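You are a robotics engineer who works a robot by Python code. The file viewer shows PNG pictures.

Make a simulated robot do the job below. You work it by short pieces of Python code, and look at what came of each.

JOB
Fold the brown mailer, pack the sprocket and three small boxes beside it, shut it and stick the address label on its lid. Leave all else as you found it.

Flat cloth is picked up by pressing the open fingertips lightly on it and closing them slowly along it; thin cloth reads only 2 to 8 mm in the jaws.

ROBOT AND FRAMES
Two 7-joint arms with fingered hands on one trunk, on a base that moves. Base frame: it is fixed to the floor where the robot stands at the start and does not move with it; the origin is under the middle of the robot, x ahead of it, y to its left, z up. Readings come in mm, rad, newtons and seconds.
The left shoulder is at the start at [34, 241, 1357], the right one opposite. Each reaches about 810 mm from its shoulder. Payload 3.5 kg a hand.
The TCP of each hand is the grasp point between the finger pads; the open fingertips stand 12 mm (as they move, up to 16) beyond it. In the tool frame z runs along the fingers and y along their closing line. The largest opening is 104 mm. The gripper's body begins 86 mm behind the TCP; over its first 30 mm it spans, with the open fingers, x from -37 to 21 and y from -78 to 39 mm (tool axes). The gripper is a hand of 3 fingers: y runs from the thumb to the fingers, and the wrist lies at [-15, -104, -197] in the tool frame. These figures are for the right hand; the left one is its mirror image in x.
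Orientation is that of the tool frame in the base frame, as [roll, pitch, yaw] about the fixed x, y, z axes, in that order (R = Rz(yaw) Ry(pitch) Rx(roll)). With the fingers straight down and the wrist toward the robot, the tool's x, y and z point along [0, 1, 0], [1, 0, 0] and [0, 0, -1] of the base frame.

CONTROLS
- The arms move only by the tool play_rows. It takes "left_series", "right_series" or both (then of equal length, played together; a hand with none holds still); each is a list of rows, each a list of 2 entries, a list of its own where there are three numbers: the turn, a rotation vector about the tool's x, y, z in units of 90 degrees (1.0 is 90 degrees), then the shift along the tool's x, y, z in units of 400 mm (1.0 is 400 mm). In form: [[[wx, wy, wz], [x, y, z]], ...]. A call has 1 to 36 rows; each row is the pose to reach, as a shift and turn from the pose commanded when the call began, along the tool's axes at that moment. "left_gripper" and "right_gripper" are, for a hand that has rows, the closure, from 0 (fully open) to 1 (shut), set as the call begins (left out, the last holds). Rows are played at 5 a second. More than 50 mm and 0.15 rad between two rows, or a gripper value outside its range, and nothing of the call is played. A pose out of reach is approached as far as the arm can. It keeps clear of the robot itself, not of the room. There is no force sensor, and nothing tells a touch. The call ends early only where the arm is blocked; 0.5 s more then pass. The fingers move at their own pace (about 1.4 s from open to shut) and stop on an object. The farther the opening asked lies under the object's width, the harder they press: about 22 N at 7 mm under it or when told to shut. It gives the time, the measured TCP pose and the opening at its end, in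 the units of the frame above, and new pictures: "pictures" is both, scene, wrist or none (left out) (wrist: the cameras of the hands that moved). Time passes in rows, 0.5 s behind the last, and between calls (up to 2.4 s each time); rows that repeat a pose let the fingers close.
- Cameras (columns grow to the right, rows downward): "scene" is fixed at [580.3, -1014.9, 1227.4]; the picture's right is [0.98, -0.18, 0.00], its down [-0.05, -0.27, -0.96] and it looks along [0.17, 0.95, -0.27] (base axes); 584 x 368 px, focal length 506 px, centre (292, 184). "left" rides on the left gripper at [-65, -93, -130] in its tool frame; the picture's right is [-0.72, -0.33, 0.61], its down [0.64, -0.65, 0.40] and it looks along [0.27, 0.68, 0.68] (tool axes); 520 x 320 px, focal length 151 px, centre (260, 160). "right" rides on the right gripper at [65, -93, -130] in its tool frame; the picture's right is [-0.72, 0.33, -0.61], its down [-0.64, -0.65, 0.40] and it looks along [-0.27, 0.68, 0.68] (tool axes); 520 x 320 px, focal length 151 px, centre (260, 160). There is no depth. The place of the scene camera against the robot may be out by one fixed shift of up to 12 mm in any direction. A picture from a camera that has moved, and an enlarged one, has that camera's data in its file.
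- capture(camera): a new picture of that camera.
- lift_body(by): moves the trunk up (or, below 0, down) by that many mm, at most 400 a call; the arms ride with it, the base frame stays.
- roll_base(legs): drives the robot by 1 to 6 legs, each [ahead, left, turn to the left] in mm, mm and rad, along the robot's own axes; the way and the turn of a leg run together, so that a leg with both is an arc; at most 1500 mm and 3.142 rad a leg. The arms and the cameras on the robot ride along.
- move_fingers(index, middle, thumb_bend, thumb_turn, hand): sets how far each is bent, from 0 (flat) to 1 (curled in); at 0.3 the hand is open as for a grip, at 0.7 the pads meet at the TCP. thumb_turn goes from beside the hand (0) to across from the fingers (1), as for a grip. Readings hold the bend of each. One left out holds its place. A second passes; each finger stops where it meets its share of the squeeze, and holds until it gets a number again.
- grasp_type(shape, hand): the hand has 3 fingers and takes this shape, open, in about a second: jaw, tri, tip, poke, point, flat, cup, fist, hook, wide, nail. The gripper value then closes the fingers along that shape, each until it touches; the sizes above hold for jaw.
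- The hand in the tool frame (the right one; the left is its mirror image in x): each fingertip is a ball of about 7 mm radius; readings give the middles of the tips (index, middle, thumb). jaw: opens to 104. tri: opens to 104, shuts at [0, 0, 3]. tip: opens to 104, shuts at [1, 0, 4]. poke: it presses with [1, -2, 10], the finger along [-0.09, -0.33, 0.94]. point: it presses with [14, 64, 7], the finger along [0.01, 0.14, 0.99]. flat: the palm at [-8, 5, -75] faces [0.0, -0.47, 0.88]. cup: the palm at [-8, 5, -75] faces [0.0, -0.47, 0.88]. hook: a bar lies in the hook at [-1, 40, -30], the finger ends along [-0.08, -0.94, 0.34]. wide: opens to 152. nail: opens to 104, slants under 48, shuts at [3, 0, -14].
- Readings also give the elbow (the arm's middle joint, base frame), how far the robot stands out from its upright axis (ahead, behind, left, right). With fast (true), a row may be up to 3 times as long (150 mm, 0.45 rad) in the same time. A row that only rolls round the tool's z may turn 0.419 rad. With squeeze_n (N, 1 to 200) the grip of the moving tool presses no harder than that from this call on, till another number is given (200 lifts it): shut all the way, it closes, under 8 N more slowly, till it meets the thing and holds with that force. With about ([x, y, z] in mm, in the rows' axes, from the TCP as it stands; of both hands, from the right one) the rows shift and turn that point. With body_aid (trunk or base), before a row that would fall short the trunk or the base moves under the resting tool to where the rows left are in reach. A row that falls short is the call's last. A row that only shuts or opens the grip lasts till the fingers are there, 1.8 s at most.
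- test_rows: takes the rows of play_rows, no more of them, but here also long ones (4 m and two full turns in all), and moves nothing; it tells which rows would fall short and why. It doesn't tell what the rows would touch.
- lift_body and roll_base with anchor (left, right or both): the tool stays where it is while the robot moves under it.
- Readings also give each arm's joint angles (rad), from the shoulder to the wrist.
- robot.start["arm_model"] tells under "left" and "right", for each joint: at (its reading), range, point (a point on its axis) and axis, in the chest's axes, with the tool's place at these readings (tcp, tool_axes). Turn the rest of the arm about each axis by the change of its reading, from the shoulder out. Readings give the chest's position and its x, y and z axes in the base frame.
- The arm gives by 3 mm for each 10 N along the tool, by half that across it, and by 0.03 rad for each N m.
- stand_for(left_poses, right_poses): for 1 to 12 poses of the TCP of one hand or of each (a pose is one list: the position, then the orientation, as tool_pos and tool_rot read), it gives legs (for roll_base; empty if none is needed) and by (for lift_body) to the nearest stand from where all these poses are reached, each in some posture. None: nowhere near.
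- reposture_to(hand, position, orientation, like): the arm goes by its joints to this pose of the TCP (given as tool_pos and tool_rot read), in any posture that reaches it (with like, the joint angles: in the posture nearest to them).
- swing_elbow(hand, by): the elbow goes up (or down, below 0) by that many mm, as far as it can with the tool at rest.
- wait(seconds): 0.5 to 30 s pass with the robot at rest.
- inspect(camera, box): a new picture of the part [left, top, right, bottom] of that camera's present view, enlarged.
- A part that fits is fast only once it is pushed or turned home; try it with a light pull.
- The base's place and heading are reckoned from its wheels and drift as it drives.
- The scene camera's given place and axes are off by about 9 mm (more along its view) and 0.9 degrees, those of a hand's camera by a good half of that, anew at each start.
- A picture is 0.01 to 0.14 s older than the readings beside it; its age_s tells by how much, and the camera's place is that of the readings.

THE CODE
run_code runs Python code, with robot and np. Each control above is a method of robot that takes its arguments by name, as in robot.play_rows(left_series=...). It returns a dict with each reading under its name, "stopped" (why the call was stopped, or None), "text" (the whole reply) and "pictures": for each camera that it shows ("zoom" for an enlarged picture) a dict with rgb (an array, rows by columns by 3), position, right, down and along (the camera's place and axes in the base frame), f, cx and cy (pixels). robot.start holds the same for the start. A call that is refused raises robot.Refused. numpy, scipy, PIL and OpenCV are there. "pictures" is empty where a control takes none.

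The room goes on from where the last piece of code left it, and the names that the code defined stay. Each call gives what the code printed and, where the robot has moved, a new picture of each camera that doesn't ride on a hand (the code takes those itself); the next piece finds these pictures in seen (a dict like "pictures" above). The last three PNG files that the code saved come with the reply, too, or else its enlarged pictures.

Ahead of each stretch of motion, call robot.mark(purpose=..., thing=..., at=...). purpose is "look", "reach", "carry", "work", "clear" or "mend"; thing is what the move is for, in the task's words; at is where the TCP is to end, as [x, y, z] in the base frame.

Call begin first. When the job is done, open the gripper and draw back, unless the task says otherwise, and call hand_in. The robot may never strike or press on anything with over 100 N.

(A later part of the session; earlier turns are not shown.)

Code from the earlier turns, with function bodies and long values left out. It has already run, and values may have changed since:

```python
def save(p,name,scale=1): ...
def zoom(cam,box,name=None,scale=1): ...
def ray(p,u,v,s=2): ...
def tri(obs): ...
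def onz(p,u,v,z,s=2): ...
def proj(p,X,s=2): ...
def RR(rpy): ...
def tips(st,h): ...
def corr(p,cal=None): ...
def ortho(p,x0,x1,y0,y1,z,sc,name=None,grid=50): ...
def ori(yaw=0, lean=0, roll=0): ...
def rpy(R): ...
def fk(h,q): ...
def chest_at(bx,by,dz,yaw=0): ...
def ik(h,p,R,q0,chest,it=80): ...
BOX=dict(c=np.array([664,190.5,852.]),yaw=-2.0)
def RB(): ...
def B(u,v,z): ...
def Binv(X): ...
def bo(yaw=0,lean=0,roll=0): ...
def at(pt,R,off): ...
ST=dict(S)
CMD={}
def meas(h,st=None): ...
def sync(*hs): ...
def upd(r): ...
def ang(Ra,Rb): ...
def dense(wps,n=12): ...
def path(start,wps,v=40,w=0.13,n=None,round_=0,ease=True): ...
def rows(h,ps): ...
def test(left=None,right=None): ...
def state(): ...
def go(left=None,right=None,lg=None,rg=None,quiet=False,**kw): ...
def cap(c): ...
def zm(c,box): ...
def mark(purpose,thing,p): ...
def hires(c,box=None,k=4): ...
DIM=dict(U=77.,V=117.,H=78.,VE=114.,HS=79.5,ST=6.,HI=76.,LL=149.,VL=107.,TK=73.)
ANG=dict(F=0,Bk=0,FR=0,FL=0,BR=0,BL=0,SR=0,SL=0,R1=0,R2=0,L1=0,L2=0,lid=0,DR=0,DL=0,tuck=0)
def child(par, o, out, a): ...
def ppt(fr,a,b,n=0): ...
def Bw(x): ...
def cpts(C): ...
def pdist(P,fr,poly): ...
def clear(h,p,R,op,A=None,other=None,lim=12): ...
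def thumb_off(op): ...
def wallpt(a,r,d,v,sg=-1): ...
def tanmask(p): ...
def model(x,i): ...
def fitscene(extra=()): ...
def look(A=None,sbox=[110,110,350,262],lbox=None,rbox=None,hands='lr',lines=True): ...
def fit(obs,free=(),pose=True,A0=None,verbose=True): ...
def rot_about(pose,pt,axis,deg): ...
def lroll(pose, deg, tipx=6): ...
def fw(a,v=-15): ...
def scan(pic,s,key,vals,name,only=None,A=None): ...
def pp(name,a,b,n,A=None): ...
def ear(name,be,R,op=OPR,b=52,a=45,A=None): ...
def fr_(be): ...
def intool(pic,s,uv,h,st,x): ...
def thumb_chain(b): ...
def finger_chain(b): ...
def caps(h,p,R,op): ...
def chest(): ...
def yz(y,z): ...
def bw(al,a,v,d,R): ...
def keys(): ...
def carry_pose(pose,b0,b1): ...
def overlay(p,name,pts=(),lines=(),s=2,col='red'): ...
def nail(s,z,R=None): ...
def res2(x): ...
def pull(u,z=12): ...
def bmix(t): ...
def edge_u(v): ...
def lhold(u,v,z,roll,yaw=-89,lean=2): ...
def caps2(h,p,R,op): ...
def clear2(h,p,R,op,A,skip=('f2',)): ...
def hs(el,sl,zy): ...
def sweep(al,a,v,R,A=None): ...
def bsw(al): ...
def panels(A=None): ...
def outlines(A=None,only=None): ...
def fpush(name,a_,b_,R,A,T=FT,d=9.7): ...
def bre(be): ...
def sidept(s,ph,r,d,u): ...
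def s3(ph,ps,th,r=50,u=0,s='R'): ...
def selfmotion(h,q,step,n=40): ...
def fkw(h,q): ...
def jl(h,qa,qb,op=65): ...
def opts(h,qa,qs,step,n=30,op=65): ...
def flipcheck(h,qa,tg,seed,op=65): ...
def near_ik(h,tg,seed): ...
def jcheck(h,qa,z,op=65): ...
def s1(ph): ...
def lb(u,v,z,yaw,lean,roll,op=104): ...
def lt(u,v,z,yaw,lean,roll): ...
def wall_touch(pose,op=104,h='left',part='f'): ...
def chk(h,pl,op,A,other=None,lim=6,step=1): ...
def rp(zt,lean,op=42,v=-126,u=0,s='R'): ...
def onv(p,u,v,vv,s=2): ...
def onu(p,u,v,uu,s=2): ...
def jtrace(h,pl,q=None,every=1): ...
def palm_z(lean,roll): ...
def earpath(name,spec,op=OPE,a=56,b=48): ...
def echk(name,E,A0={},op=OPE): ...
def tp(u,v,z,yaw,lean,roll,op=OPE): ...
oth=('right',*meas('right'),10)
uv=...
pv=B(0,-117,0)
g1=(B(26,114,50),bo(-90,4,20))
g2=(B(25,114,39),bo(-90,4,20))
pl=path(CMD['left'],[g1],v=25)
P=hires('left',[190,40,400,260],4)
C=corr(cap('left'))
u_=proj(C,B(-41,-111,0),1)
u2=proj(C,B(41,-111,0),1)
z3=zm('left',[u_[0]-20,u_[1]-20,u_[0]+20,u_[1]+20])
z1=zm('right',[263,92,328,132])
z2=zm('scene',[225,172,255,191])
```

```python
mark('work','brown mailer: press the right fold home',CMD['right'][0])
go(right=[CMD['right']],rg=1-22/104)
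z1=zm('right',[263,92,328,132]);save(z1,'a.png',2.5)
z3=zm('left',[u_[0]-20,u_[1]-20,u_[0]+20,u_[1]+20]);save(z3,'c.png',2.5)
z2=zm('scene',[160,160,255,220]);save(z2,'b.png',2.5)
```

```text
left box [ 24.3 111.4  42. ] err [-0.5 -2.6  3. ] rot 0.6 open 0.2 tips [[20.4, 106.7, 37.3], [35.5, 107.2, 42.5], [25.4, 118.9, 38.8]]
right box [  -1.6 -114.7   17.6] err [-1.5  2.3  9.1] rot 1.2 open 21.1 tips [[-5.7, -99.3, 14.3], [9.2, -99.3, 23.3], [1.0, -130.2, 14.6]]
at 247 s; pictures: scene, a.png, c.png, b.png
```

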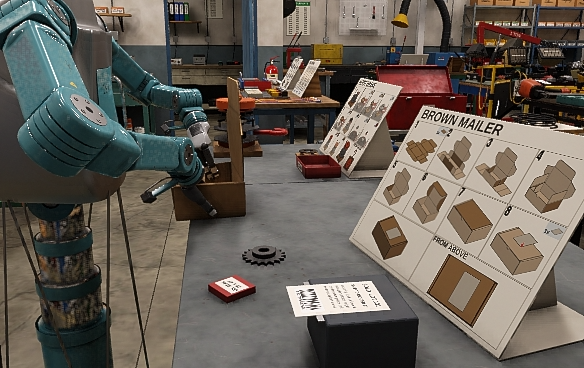

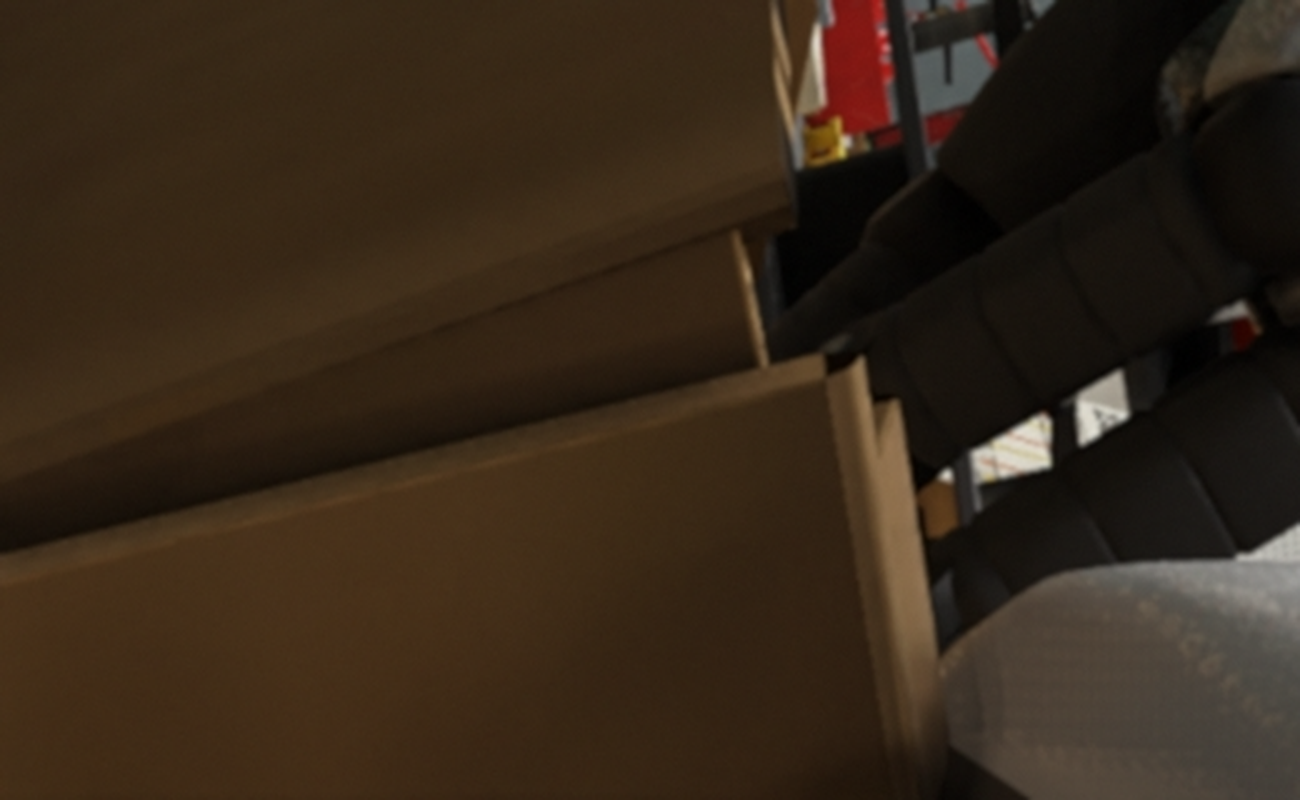

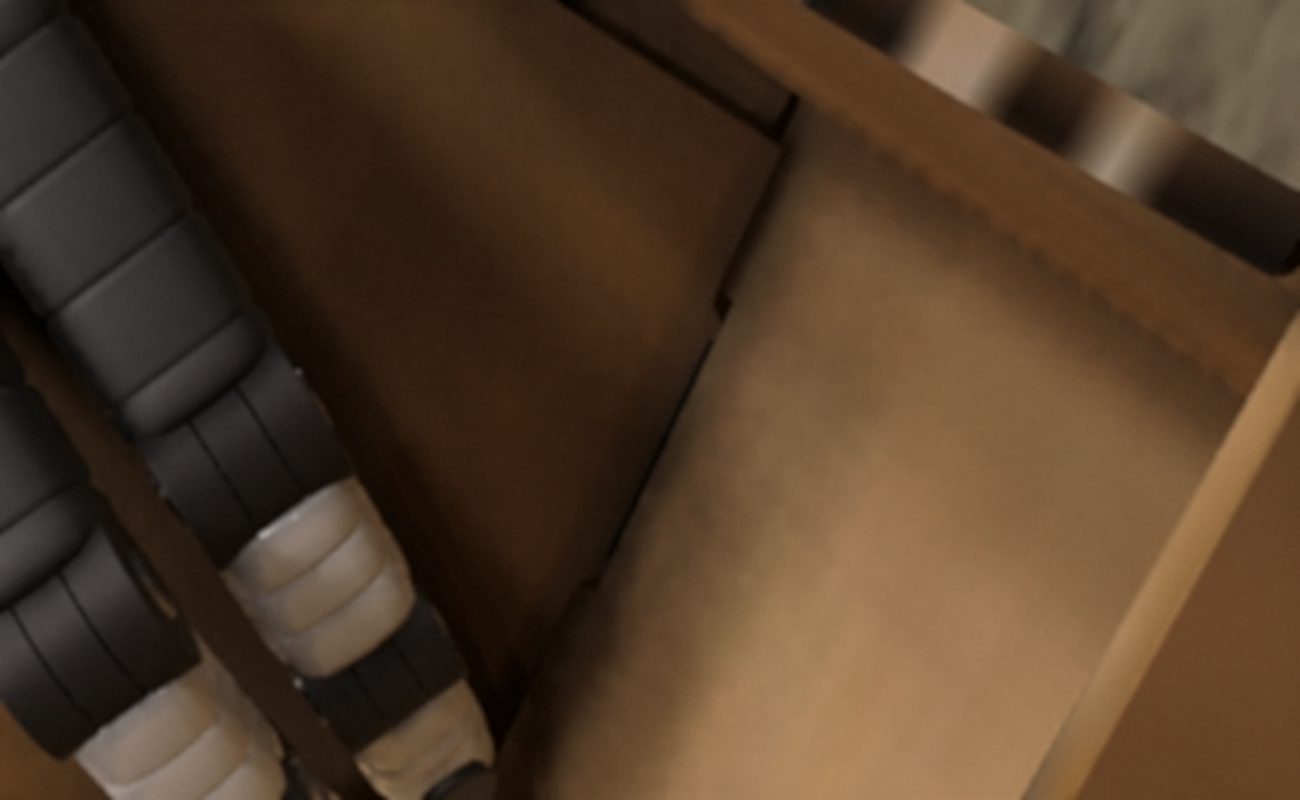

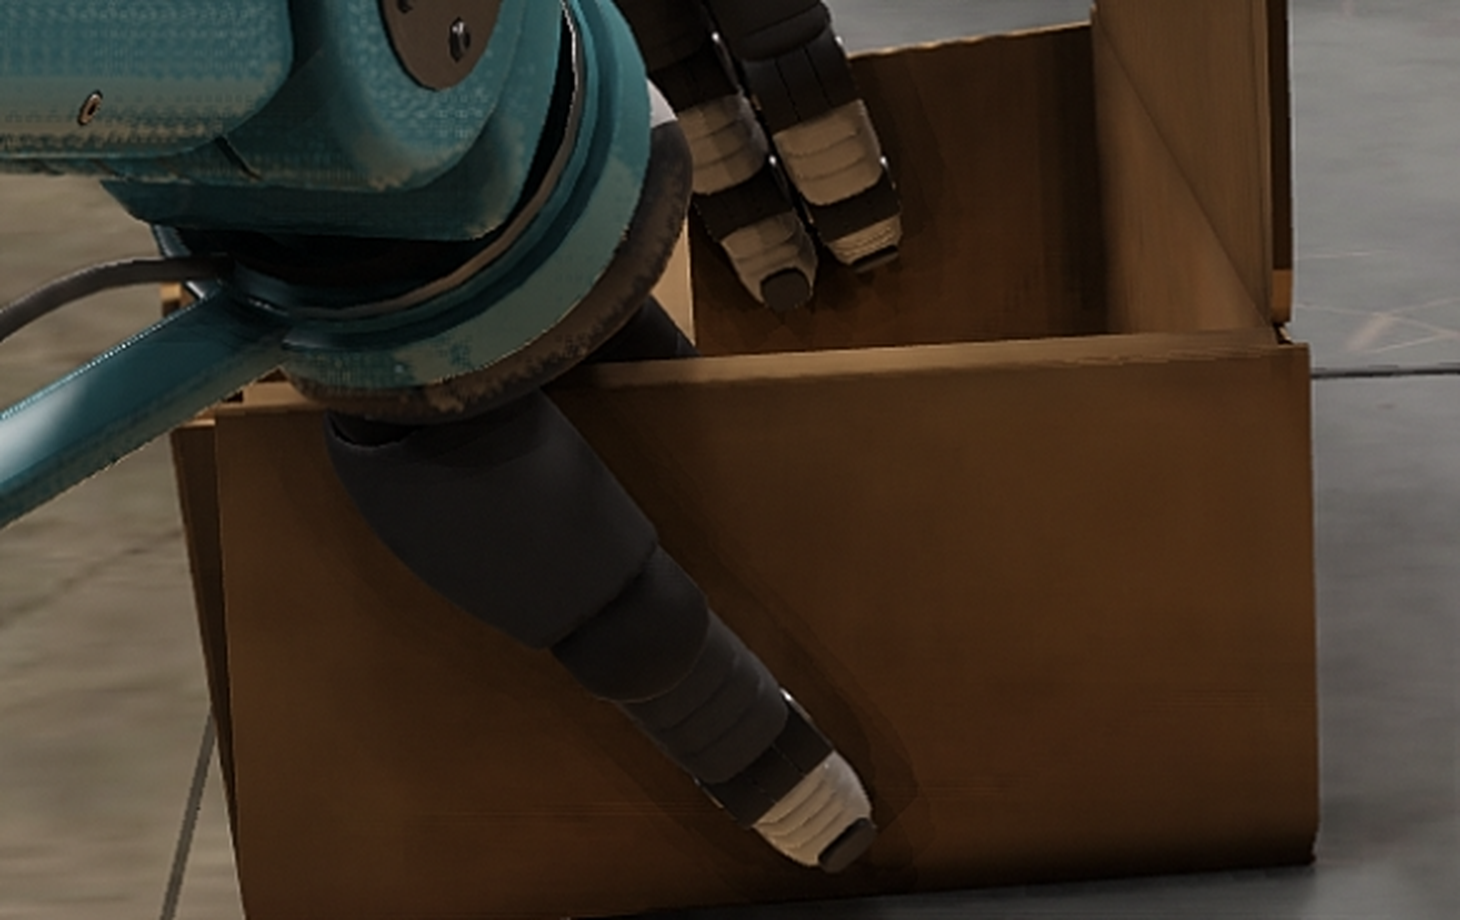

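```python
ANG.update(F=85,Bk=91,R1=85,R2=95)
OPH=30
H0=(B(8,-22,11.5),bo(58,0,-8));H1_=(H0[0]+[0,0,-7.5],H0[1])
p0=CMD['right']
pr=path(p0,[(B(-4,-115,55),bo(90,6,-24)),(B(-4,-113,104),bo(86,4,-16)),(B(4,-45,108),bo(68,0,-10)),(B(8,-24,60),H0[1]),H0],round_=4)+path(H0,[H1_],v=4,ease=False)
othL=('left',*meas('left'),2)
chk('right',pr,OPH,{},other=othL,lim=7)
test(right=pr);print(jtrace('right',pr)[-1].round(2))
```

```text
0 [  -2. -116.   28.] {'FR': ('palm', 7), 'SR': ('palm', 6), 'R1': ('palm', 1), 'R2': ('palm', 4)}
7 [  8. -23.  31.] {'hand': ('f', 'f', 30)}
8 [  8. -22.  12.] {'base': ('f', -1), 'table': ('f', 2)}
9 [  8. -22.   8.] {'base': ('f', -4), 'table': ('f', -1)}
10 [  8. -22.   4.] {'base': ('t2', -8), 'table': ('f', -5)}
every row is in reach
right fingertips at the last pose, as now bent (base frame): [[605.0, 198.0, 853.0], [621.0, 190.0, 855.0], [597.0, 167.0, 855.0]]
[ 0.7  0.6 -1.3  2.1 -2.7  1.1  3.5]
at 247 s; pictures: scene
```

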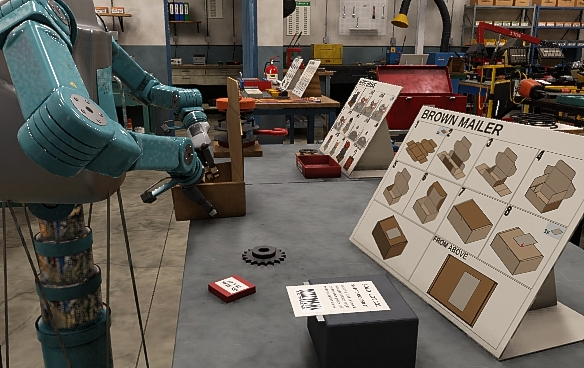

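```python
q0=np.array(ST['right_joint angles'])
for zA,lean,roll in[(108,10,-26),(112,16,-24)]:
  pA=(B(-4,-112,zA),bo(90,lean,roll));qa=jtrace('right',path(p0,[pA],n=8))[-1];print('qa',qa.round(2))
  for yaw,ln,rl,uu,vv,zz in[(75,5,-12,5,-40,125),(85,8,-15,0,-50,125),(60,0,-8,5,-30,125)]:
    pB=(B(uu,vv,zz),bo(yaw,ln,rl))
    qb=near_ik('right',pB,[0.68,0.85,-1.15,2.15,1.0,-0.7,-0.6])
    Ps=[fkw('right',qa+(qb-qa)*t) for t in np.linspace(0,1,9)]
    print(yaw,qb.round(2).tolist(),[Binv(p[0]).round().astype(int).tolist() for p in Ps])
    print('   ',[c for c in[clear('right',p[0],p[1],OPH,{},other=othL,lim=10) for p in Ps] if c])
```

```text
qa [ 0.9  1.1 -1.2  2.4 -2.1  0.6  2.5]
75 [0.74, 0.64, -0.97, 2.36, 0.83, -1.26, -0.08] [[-4, -112, 108], [-16, -46, 166], [-3, -11, 232], [32, -4, 281], [76, -14, 294], [106, -29, 269], [107, -37, 217], [71, -39, 162], [5, -40, 125]]
    [{'tuck': ('t2', -8)}, {'tuck': ('t1', -9)}, {'lid': ('t1', -10), 'tuck': ('palm', -14)}, {'lid': ('f', -9), 'tuck': ('f', -10)}]
85 [0.83, 0.79, -1.07, 2.35, 1.01, -1.02, -0.29] [[-4, -112, 108], [-19, -55, 158], [-9, -22, 216], [23, -13, 259], [62, -21, 272], [91, -35, 251], [93, -45, 206], [61, -49, 158], [0, -50, 125]]
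    [{'tuck': ('f', -7)}, {'lid': ('t1', -4), 'tuck': ('t1', -10)}, {'lid': ('t1', -10), 'tuck': ('f', -10)}, {'lid': ('f', -9), 'tuck': ('f', 5)}]
60 [0.68, 0.44, -0.92, 2.35, 0.63, -1.58, 0.17] [[-4, -112, 108], [-13, -35, 176], [3, 3, 253], [43, 7, 308], [91, -8, 320], [123, -24, 286], [121, -30, 225], [77, -29, 164], [5, -30, 125]]
    [{'tuck': ('t1', -9)}, {'tuck': ('t0', -11)}, {'lid': ('t1', -10), 'tuck': ('palm', -16)}, {'lid': ('f', -10), 'tuck': ('palm', -11)}]
qa [ 0.9  1.2 -1.4  2.3 -1.8  0.5  2.3]
75 [0.74, 0.64, -0.97, 2.36, 0.83, -1.26, -0.08] [[-4, -112, 112], [3, -55, 172], [28, -27, 228], [63, -23, 263], [97, -31, 267], [115, -41, 241], [105, -45, 197], [67, -42, 153], [5, -40, 125]]
    [{'tuck': ('f', -7)}, {'lid': ('t1', 10), 'tuck': ('t1', -10)}, {'lid': ('t1', -4), 'tuck': ('t1', -10)}, {'lid': ('t1', -10), 'tuck': ('palm', -16)}, {'lid': ('f', -10), 'tuck': ('f', -4)}]
85 [0.83, 0.79, -1.07, 2.35, 1.01, -1.02, -0.29] [[-4, -112, 112], [0, -63, 164], [22, -38, 214], [54, -33, 245], [85, -40, 248], [101, -49, 226], [93, -54, 188], [58, -53, 150], [0, -50, 125]]
    [{'lid': ('t2', 8), 'tuck': ('f', 2)}, {'lid': ('t1', -7), 'tuck': ('f', -9)}, {'lid': ('t1', -10), 'DR': ('t0', 6), 'tuck': ('f', -10)}, {'lid': ('t1', -9), 'DR': ('t1', 9), 'tuck': ('f', -10)}, {'lid': ('f', -9)}]
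60 [0.68, 0.44, -0.92, 2.35, 0.63, -1.58, 0.17] [[-4, -112, 112], [7, -45, 180], [35, -14, 245], [74, -11, 285], [111, -22, 288], [130, -32, 255], [117, -35, 204], [72, -31, 155], [5, -30, 125]]
    [{'tuck': ('t2', -8)}, {'tuck': ('t1', -10)}, {'lid': ('t0', 9), 'tuck': ('t0', -16)}, {'lid': ('t1', -10), 'tuck': ('palm', -18)}, {'lid': ('f', -10), 'tuck': ('f', -10)}]
at 247 s; pictures: none, as the robot has not moved
```

```python
for yaw,ln,rl in[(90,10,-8),(100,10,-8),(90,14,0),(100,12,0),(110,10,0),(100,12,8)]:
    H0=(B(8,-20,12),bo(yaw,ln,rl))
    pr=path(p0,[(B(-4,-115,55),bo(90,8,-24)),(B(-4,-113,104),bo(90,10,-16)),(B(4,-45,108),H0[1]),(B(8,-22,60),H0[1]),H0],round_=4)
    print(yaw,ln,rl,jtrace('right',pr)[-1].round(2),clear('right',*H0,20,{},other=othL,lim=15))
```

```text
90 10 -8 [ 0.9  0.7 -1.4  2.  -2.   0.7  2.6] {'base': ('t2', -2), 'table': ('t2', 1), 'hand': ('f', 'f', 37)}
100 10 -8 [ 0.9  0.7 -1.4  1.9 -1.7  0.7  2.2] {'base': ('t2', -2), 'DR': ('wrist', 6), 'table': ('t2', 1), 'hand': ('f', 'f', 36)}
90 14 0 [ 0.9  0.7 -1.4  1.9 -1.6  0.7  2.4] {'base': ('t2', -3), 'DR': ('wrist', 4), 'R2': ('t0', 14), 'table': ('t2', 0), 'hand': ('f', 'f', 39)}
100 12 0 [ 0.9  0.6 -1.4  1.8 -1.5  0.8  2.2] {'base': ('t2', -3), 'lid': ('wrist', -1), 'DR': ('wrist', -19), 'table': ('t2', 0), 'hand': ('f', 'f', 37)}
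110 10 0 [ 1.   0.6 -1.4  1.7 -1.4  1.   2. ] {'base': ('t2', -2), 'lid': ('wrist', -20), 'DR': ('wrist', -39), 'table': ('t2', 1), 'hand': ('f', 'f', 35)}
100 12 8 [ 1.   0.6 -1.4  1.6 -1.4  0.9  2.2] {'base': ('t2', -3), 'lid': ('wrist', -20), 'DR': ('wrist', -40), 'table': ('t2', 0), 'hand': ('f', 'f', 38)}
at 247 s; pictures: none, as the robot has not moved
```

```python
H0=at(B(4,-40,7.5),bo(92,10,-11),thumb_off(22));H1_=(H0[0]+[0,0,-7.5],H0[1])
pr=path(p0,[(B(-3,-115,55),bo(90,8,-25)),(B(-3,-113,106),bo(90,10,-18)),(B(2,-45,110),H0[1]),(H0[0]+[0,0,50],H0[1]),H0],round_=4)+path(H0,[H1_],v=4,ease=False)
chk('right',pr,22,{},other=othL,lim=5);test(right=pr)
mark('reach','brown mailer: hold the base',H0[0])
go(right=pr);print(ST['right_joint angles'])
z3=zm('left',[u_[0]-45,u_[1]-35,u_[0]+25,u_[1]+55]);save(z3,'c.png',2.5)
z2=zm('scene',[160,160,255,220]);save(z2,'b.png',2.5)
```

```text
0 [  -1. -116.   27.] {'R1': ('palm', 0), 'R2': ('f', 3)}
1 [  -3. -115.   65.] {'R2': ('f', 4)}
7 [  2. -22.  14.] {'base': ('t2', 0), 'table': ('t2', 3)}
8 [  2. -22.  10.] {'base': ('t2', -4), 'table': ('t2', -1)}
9 [  2. -22.   7.] {'base': ('t2', -8), 'table': ('t2', -5)}
every row is in reach
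right fingertips at the last pose, as now bent (base frame): [[590.0, 196.0, 858.0], [607.0, 199.0, 861.0], [601.0, 166.0, 855.0]]
left box [ 25.3 110.9  42.2] err [ 0.5 -3.1  3.2] rot 0.5 open 0.2 tips [[21.4, 106.2, 37.5], [35.4, 106.5, 41.5], [26.4, 118.3, 39.0]]
right box [  2.5 -23.1  15.7] err [ 0.4 -0.7  9.2] rot 0.6 open 23.9 tips [[-3.5, -6.2, 12.8], [12.9, -4.1, 17.2], [5.6, -39.8, 11.0]]
[0.833, 0.703, -1.356, 2.002, -2.021, 0.707, 2.532]
at 250 s; pictures: scene, c.png, b.png
```

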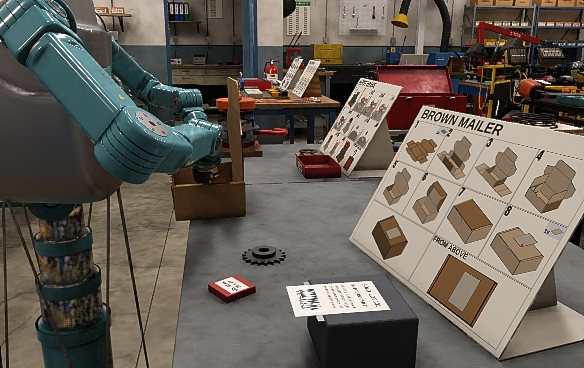

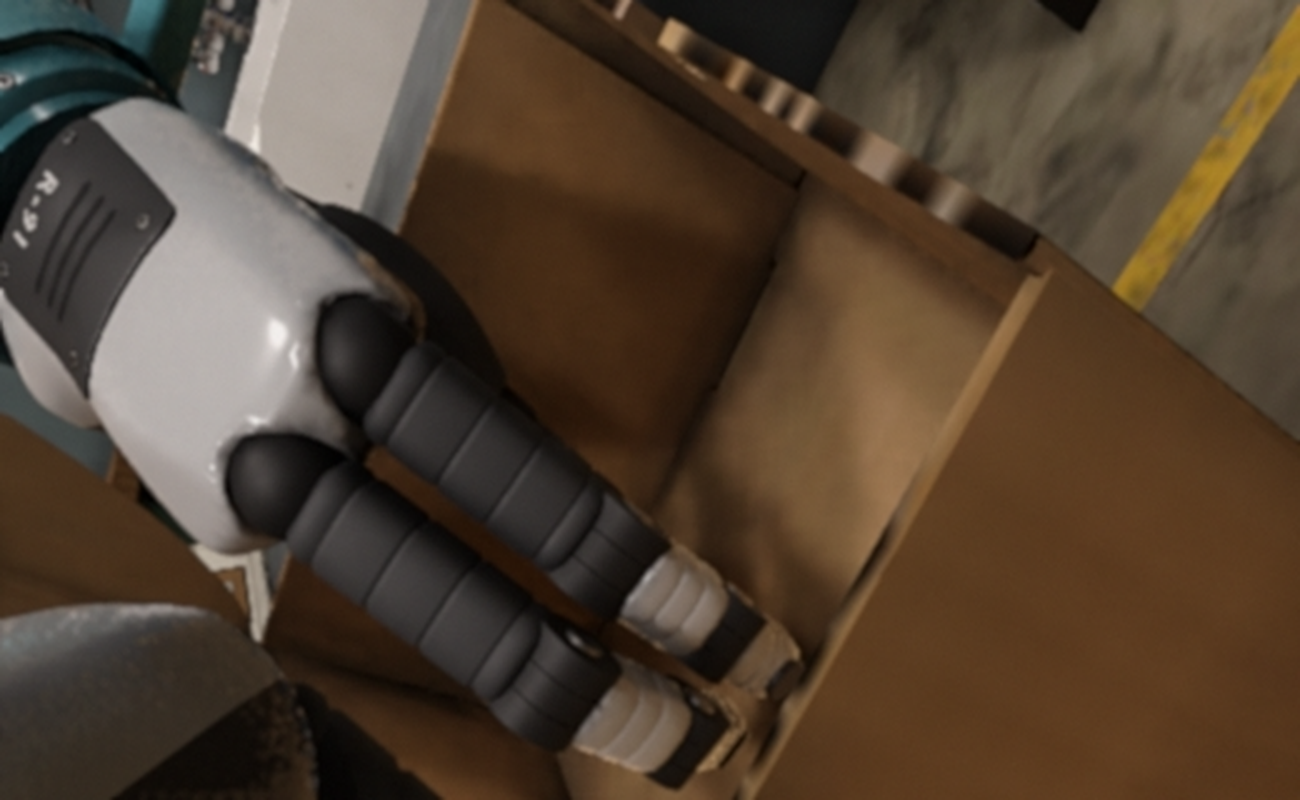

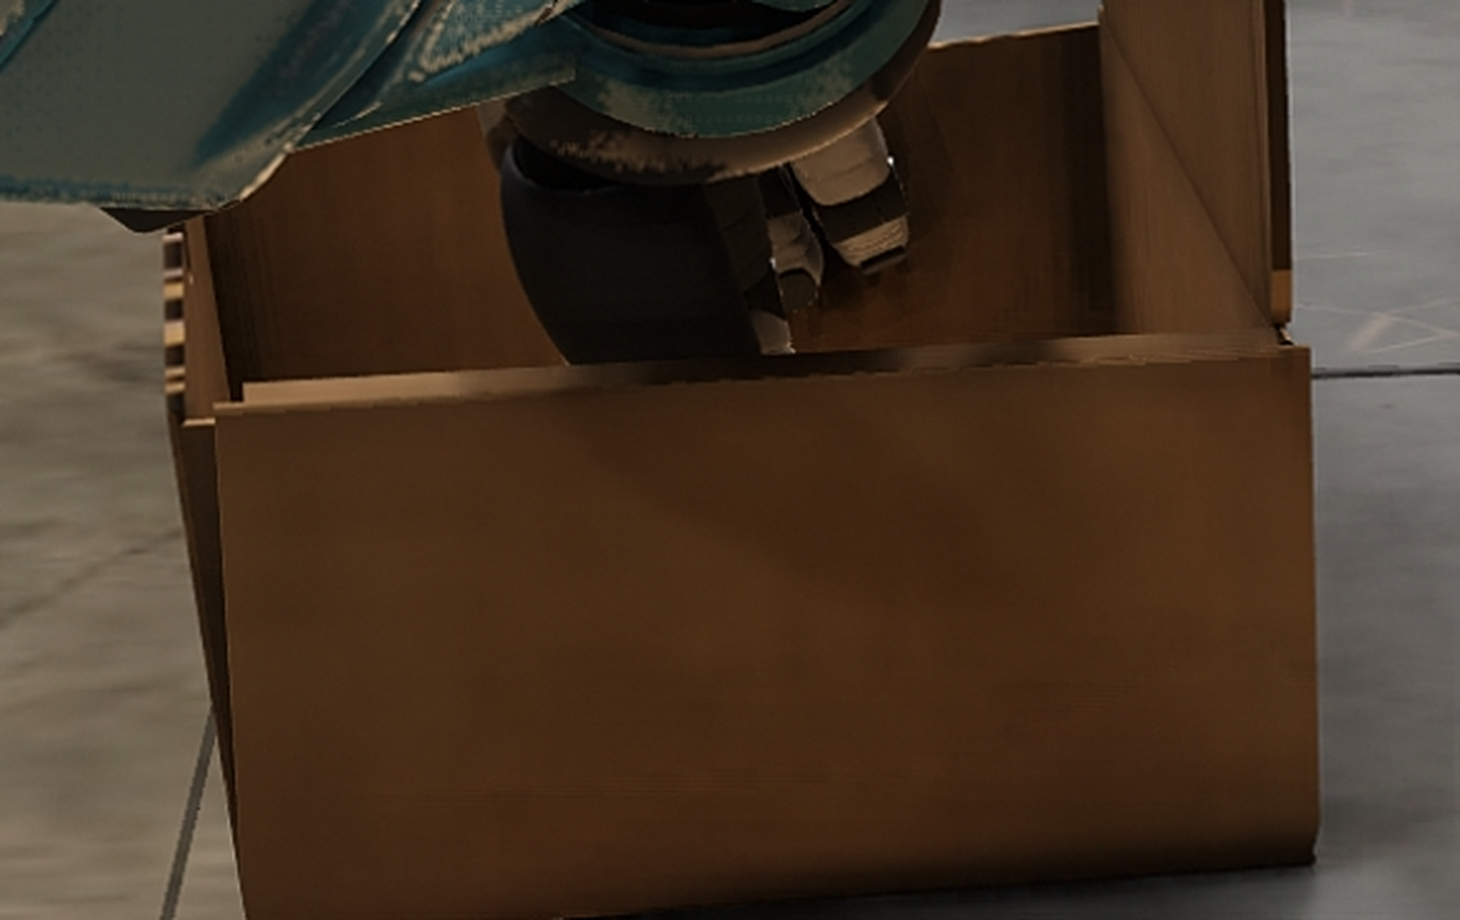

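```python
ANG.update(F=85,Bk=86,FL=85,BL=90)
OPS=46;TO=thumb_off(OPS);FMo=np.array([2.5,OPS/2+7,3.9])
othR=('right',*meas('right'),22)
def l1(ph):
    u=np.interp(ph,[0,10,50,88],[-52,-52,-25,-5]);ln=np.interp(ph,[0,30,88],[52,48,36]);rl=np.interp(ph,[0,30,88],[0,5,12])
    return at(sidept('L',ph,np.interp(ph,[0,40],[146,140]),9,u),bo(-88,ln,rl),TO)
p0=CMD['left']
ent=l1(-1.5);pre=(ent[0]+RB()@[0,40,0],ent[1])
apS=path(p0,[(B(24,118,100),bo(-90,12,18)),(B(-15,215,95),bo(-88,35,8)),(pre[0]+[0,0,45],pre[1]),pre,ent],round_=3,v=38)
lift=path(ent,[l1(a) for a in np.linspace(3,86,14)],v=26,ease=False)
print(len(apS),len(lift))
chk('left',apS,OPS,{},other=othR,lim=6);print()
for a in(3,10,25,45,65,86): print(a,clear2('left',*l1(a),OPS,{'SL':a},skip=('t2',)),clear('left',*l1(a),OPS,{'SL':a},other=othR,lim=0).get('hand'))
test(left=apS+lift);print(jtrace('left',apS+lift)[[len(apS)-3,len(apS),-1]].round(2))
print([ (v,round(edge_u(v),1)) for v in(114,260,300)], fkw('left',jtrace('left',apS)[-3])[2].round())
```

```text
11 9
9 [-51. 265.  12.] {'L2': ('t2', 4)}
10 [-51. 247.  12.] {'L2': ('t1', -1)}

3 ((np.float64(-2.2), 'L2'), (np.float64(-3.5), 'L2', 't1')) None
10 ((np.float64(-0.8), 'L2'), (np.float64(-2.5), 'L2', 't1')) None
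25 ((np.float64(-0.1), 'L2'), (np.float64(1.1), 'L2', 't1')) None
45 ((np.float64(-0.6), 'L2'), (np.float64(6.5), 'L2', 't1')) None
65 ((np.float64(-1.3), 'L2'), (np.float64(10.9), 'L2', 't1')) None
86 ((np.float64(-2.1), 'L2'), (np.float64(14.3), 'L2', 't1')) None
every row is in reach
left fingertips at the last pose, as now bent (base frame): [[573.0, 309.0, 1008.0], [589.0, 311.0, 1011.0], [580.0, 320.0, 1003.0]]
[[-0.1  1.1 -0.5  1.4  2.7 -1.4 -2.2]
 [-0.1  1.1 -0.5  1.6  2.7 -1.3 -2.2]
 [ 0.4  1.2 -0.7  2.3  2.2 -0.6 -1.5]]
[(114, np.float64(-26.1)), (260, np.float64(-12.4)), (300, np.float64(-8.6))] [[ 305.  372. 1256.]
 [ 305.  439. 1256.]
 [ 297.  518. 1212.]
 [ 303.  696. 1096.]
 [ 368.  717. 1032.]
 [ 519.  707.  919.]
 [ 525.  652.  918.]]
at 250 s; pictures: scene
```

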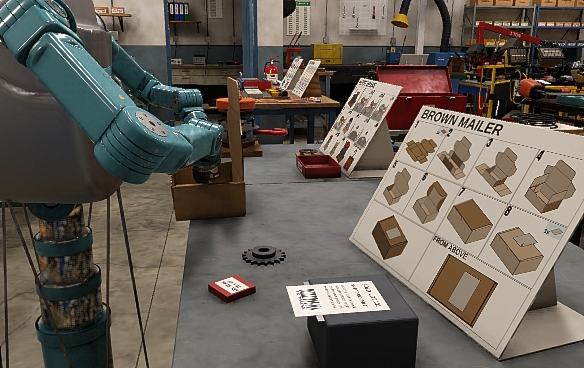

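```python
mark('work','brown mailer: left side wall up',lift[-1][0])
go(left=apS+lift,lg=1-OPS/104);print(ST['left_joint angles'])
P=look({'SL':84,'L2':8},hands='lr',lines=True,sbox=[130,100,330,226],rbox=[100,0,400,300])
```

```text
left box [ -7.9 112.7 157.3] err [ 1.6 -0.3 -0.7] rot 0.1 open 44.6 tips [[-15.2, 86.5, 170.0], [0.7, 86.3, 174.1], [-4.0, 135.6, 136.8]]
right box [  4.3 -20.7  17.5] err [ 2.   1.8 11. ] rot 0.5 open 22.8 tips [[-1.8, -3.8, 14.7], [14.6, -1.7, 19.1], [6.4, -39.4, 12.0]]
[0.194, 1.073, -0.475, 2.257, 2.009, -0.702, -1.316]
at 254 s; pictures: scene, c.png, a.png, b.png
```

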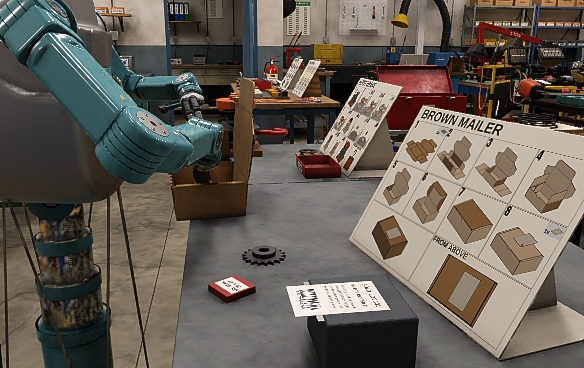

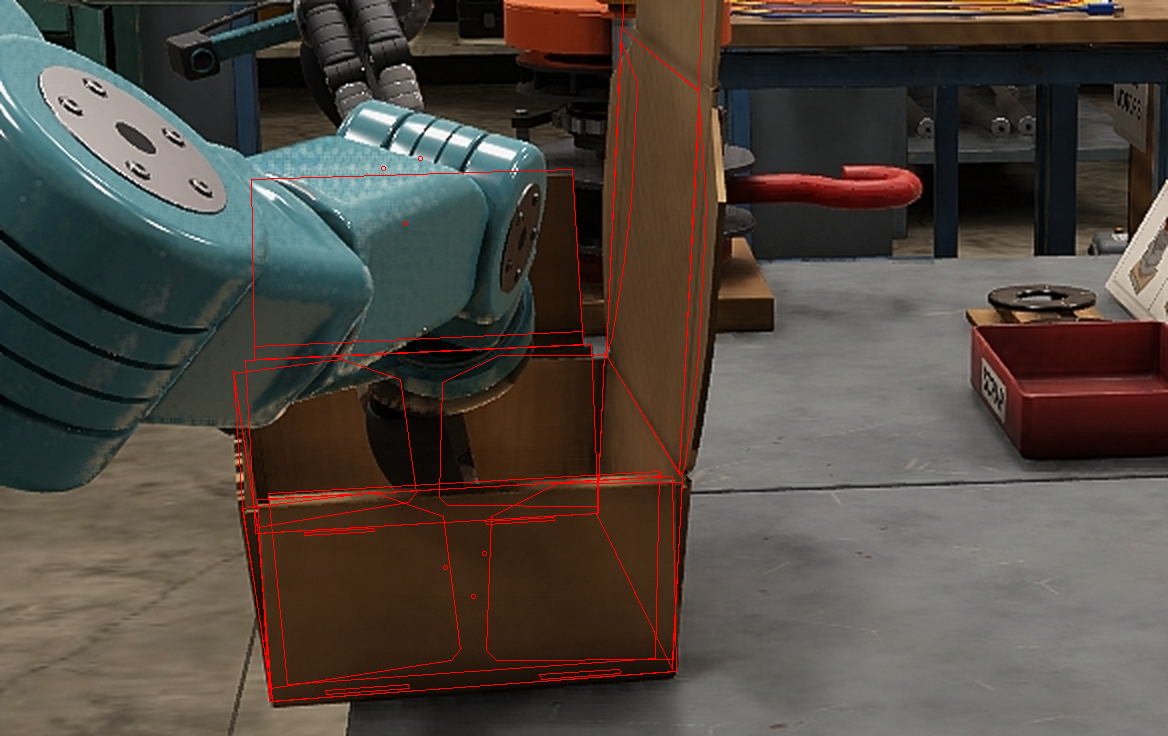

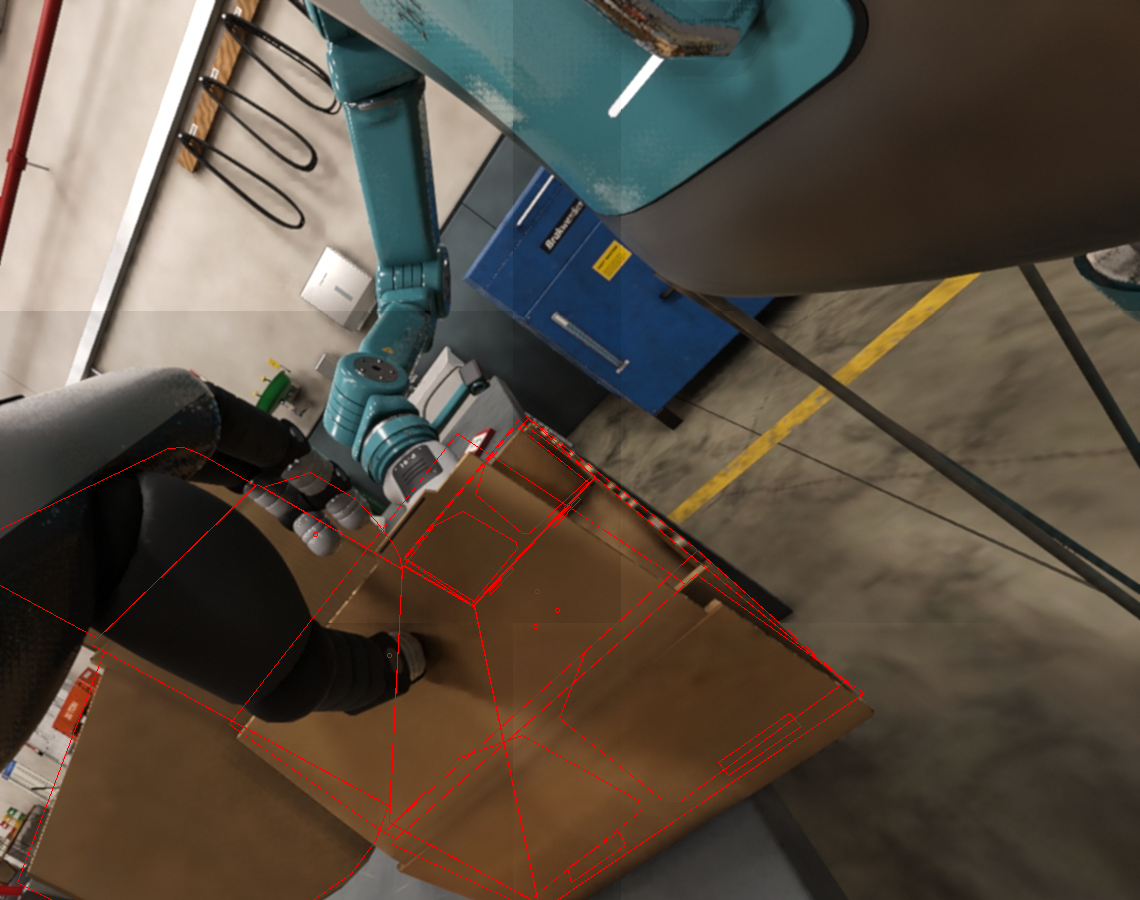

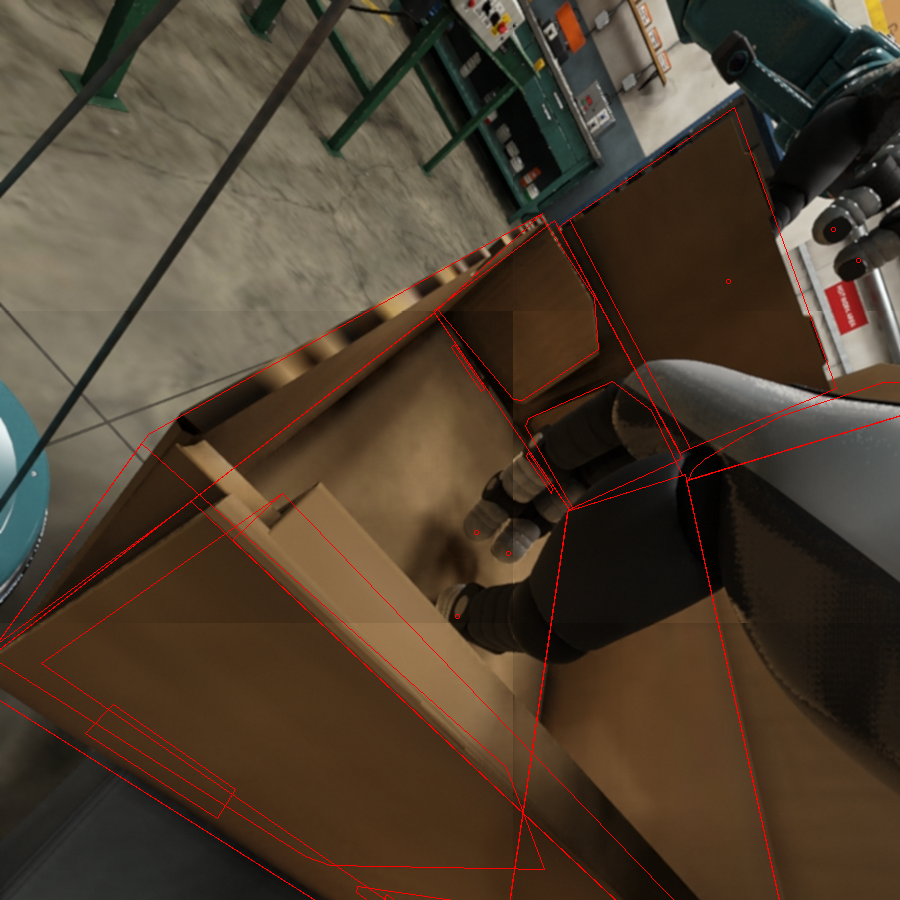

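```python
b0=dict(BOX)
obs=[(P['l'],1,'SL',79.5,78,-2,(722,603)),(P['l'],1,'SL',79.5,-78,-2,(398,869)),(P['l'],1,'SL',0,78,-2,(874,712)),(P['l'],1,'L2',76,71,-1.5,(470,450)),(P['l'],1,'L2',76,-71,-1.5,(237,738)),(P['l'],1,'F',77.5,-114,-1.5,(703,561)),
(P['r'],1,'L2',76,71,0,(738,102)),(P['r'],1,'SL',79.5,78,0,(553,226)),(P['r'],1,'base',-77,117,0,(437,313)),(P['s'],2,'L2',76,-71,0,(575,170))]
o=fit(obs,free=('SL','L1','F'),A0={'SL':78,'L1':10})
overlay(corr(P['l']),'a.png',[],outlines(o),s=1)
```

```text
box [592.1 205.7 852.5] 2.53 {'SL': 79.8, 'L1': 15.7, 'F': 86.5} res [-0.4 -1.  -3.9  0.4  2.8 -1.9 -2.7 -2.5 -4.  -2.6 -1.9 -2.5 -4.3  6.1  2.  -3.   0.1 -0.5 -0.7  0.7]
at 254 s; pictures: a.png
```

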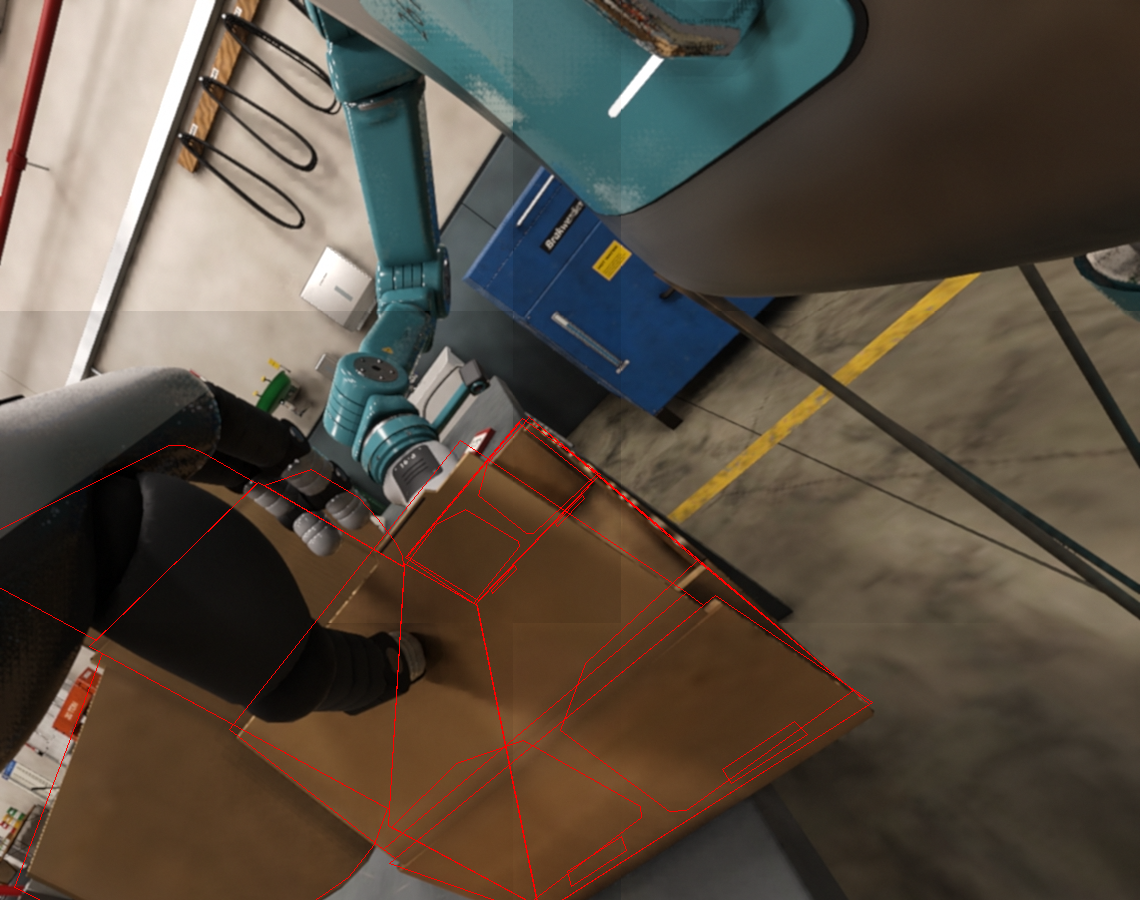

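```python
DIM['HS']=77.0
def l3(ph,ps,r,u,lean,roll,op=OPS):
    A={'SL':ph,'L1':ps*.15,'L2':ps*.85};fr=panels(A)['L2'][0]
    X=Bw(ppt(fr,r,0,-8.7))+RB()@[u,0,-1.5]
    return at(X,bo(-90,lean,roll),[2.5,op/2+7,3.9]),A
def fpt(u,v,z,lean,roll,op=OPS): return at(B(u,v,z),bo(-90,lean,roll),[2.5,op/2+7,3.9])
spec=[(40,0,52,8,48,12),(55,4,52,10,46,14),(72,10,52,12,44,16),(89,18,50,15,42,18),(90,45,44,18,42,20),(90,70,43,20,36,23),(90,95,44,22,26,26),(90,118,48,24,16,28),(90,136,55,26,10,30)]
S=[l3(*s) for s in spec]
for s,(ps,A) in zip(spec,S): print(s[:2],'F',Binv(ps[0]+ps[1]@FMo).round(),'T',Binv(ps[0]+ps[1]@TO).round(),clear2('left',*ps,OPS,A),clear('left',*ps,OPS,A,other=othR,lim=0).get('hand'))
loop=path(CMD['left'],[fpt(0,170,178,38,12),fpt(4,250,150,44,12),fpt(8,258,95,48,12),S[0][0]],round_=3,v=38)
roll_=path(S[0][0],[s[0] for s in S[1:]],v=24,round_=2,ease=False)
chk('left',loop[3:],OPS,{'SL':47},lim=8)
print(len(loop),len(roll_));test(left=loop+roll_);print(jtrace('left',loop+roll_)[-1].round(2))
```

```text
(40, 0) F [  8. 226.  79.] T [ 15. 267.  34.] ((np.float64(-7.3), 'L2'), (np.float64(-8.4), 'L2', 'f1')) None
(55, 4) F [ 10. 199. 107.] T [ 18. 241.  64.] ((np.float64(-7.3), 'L2'), (np.float64(-9.0), 'L2', 'f1')) None
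(72, 10) F [ 12. 158. 128.] T [ 21. 202.  87.] ((np.float64(-5.2), 'L2'), (np.float64(-6.9), 'L2', 'f1')) None
(89, 18) F [ 15. 112. 132.] T [ 25. 157.  93.] ((np.float64(-2.8), 'L2'), (np.float64(-2.1), 'L2', 'f1')) None
(90, 45) F [ 18.  91. 119.] T [ 29. 137.  80.] ((np.float64(-4.8), 'L2'), (np.float64(2.4), 'L2', 'f1')) None
(90, 70) F [ 20.  78. 104.] T [ 31. 128.  71.] ((np.float64(-6.3), 'L2'), (np.float64(-0.6), 'SL', 't2')) None
(90, 95) F [22. 71. 86.] T [ 31. 125.  62.] ((np.float64(-7.0), 'L2'), (np.float64(-2.6), 'SL', 't2')) None
(90, 118) F [24. 69. 66.] T [ 29. 127.  51.] ((np.float64(-6.6), 'L2'), (np.float64(-1.0), 'SL', 't2')) None
(90, 136) F [26. 70. 48.] T [ 29. 130.  38.] ((np.float64(-5.8), 'L2'), (np.float64(2.2), 'SL', 't2')) None
4 [ 10. 249.  59.] {'L2': ('f', -1)}
8 11
every row is in reach
left fingertips at the last pose, as now bent (base frame): [[609.0, 276.0, 895.0], [624.0, 277.0, 903.0], [616.0, 336.0, 890.0]]
[ 0.3  0.9 -0.8  2.2  0.9 -0.7 -0.8]
at 254 s; pictures: scene
```

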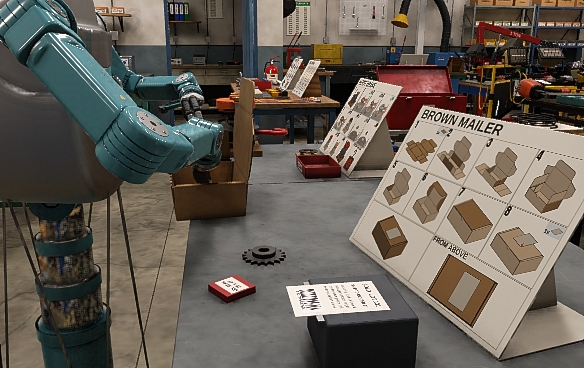

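```python
spec=[(40,0,50,8,48,12),(55,4,50,10,46,14),(72,10,50,12,44,16),(89,18,50,15,42,18),(90,45,44,18,42,20),(90,70,41,20,35,23),(90,93,41,22,25,26),(90,112,44,24,17,28)]
S=[l3(*s) for s in spec]
loop=path(CMD['left'],[fpt(0,170,180,38,12),fpt(4,262,155,44,12),fpt(8,268,88,48,12),S[0][0]],round_=3,v=38)
roll_=path(S[0][0],[s[0] for s in S[1:]],v=24,round_=2,ease=False)
chk('left',loop[2:],OPS,{'SL':47},lim=8)
print([ (Binv(s[0][0]+s[0][1]@FMo).round().tolist(),Binv(s[0][0]+s[0][1]@TO).round().tolist()) for s in S[-3:]])
mark('work','brown mailer: left inner wall',roll_[-1][0])
go(left=loop+roll_);print(ST['left_joint angles'])
P=look(S[-1][1],hands='lr',lines=False,sbox=[130,100,330,226],rbox=[160,20,400,220])
```

```text
6 [ 10. 247.  58.] {'L2': ('f', -1)}
[([20.0, 80.0, 104.0], [31.0, 130.0, 71.0]), ([22.0, 74.0, 88.0], [31.0, 129.0, 64.0]), ([24.0, 71.0, 73.0], [30.0, 129.0, 56.0])]
left box [25.5 99.5 66.9] err [ 1.4 -1.5 -0.3] rot 0.3 open 45.5 tips [[18.2, 69.1, 68.6], [32.9, 69.4, 76.7], [32.1, 127.9, 57.1]]
right box [  5.8 -23.   17.3] err [ 2.   1.6 10.8] rot 0.5 open 23.1 tips [[-0.5, -6.2, 14.5], [15.9, -3.8, 18.9], [8.3, -41.6, 11.8]]
[0.209, 0.878, -0.627, 2.232, 1.194, -0.728, -1.077]
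at 259 s; pictures: scene, c.png, a.png, b.png
```

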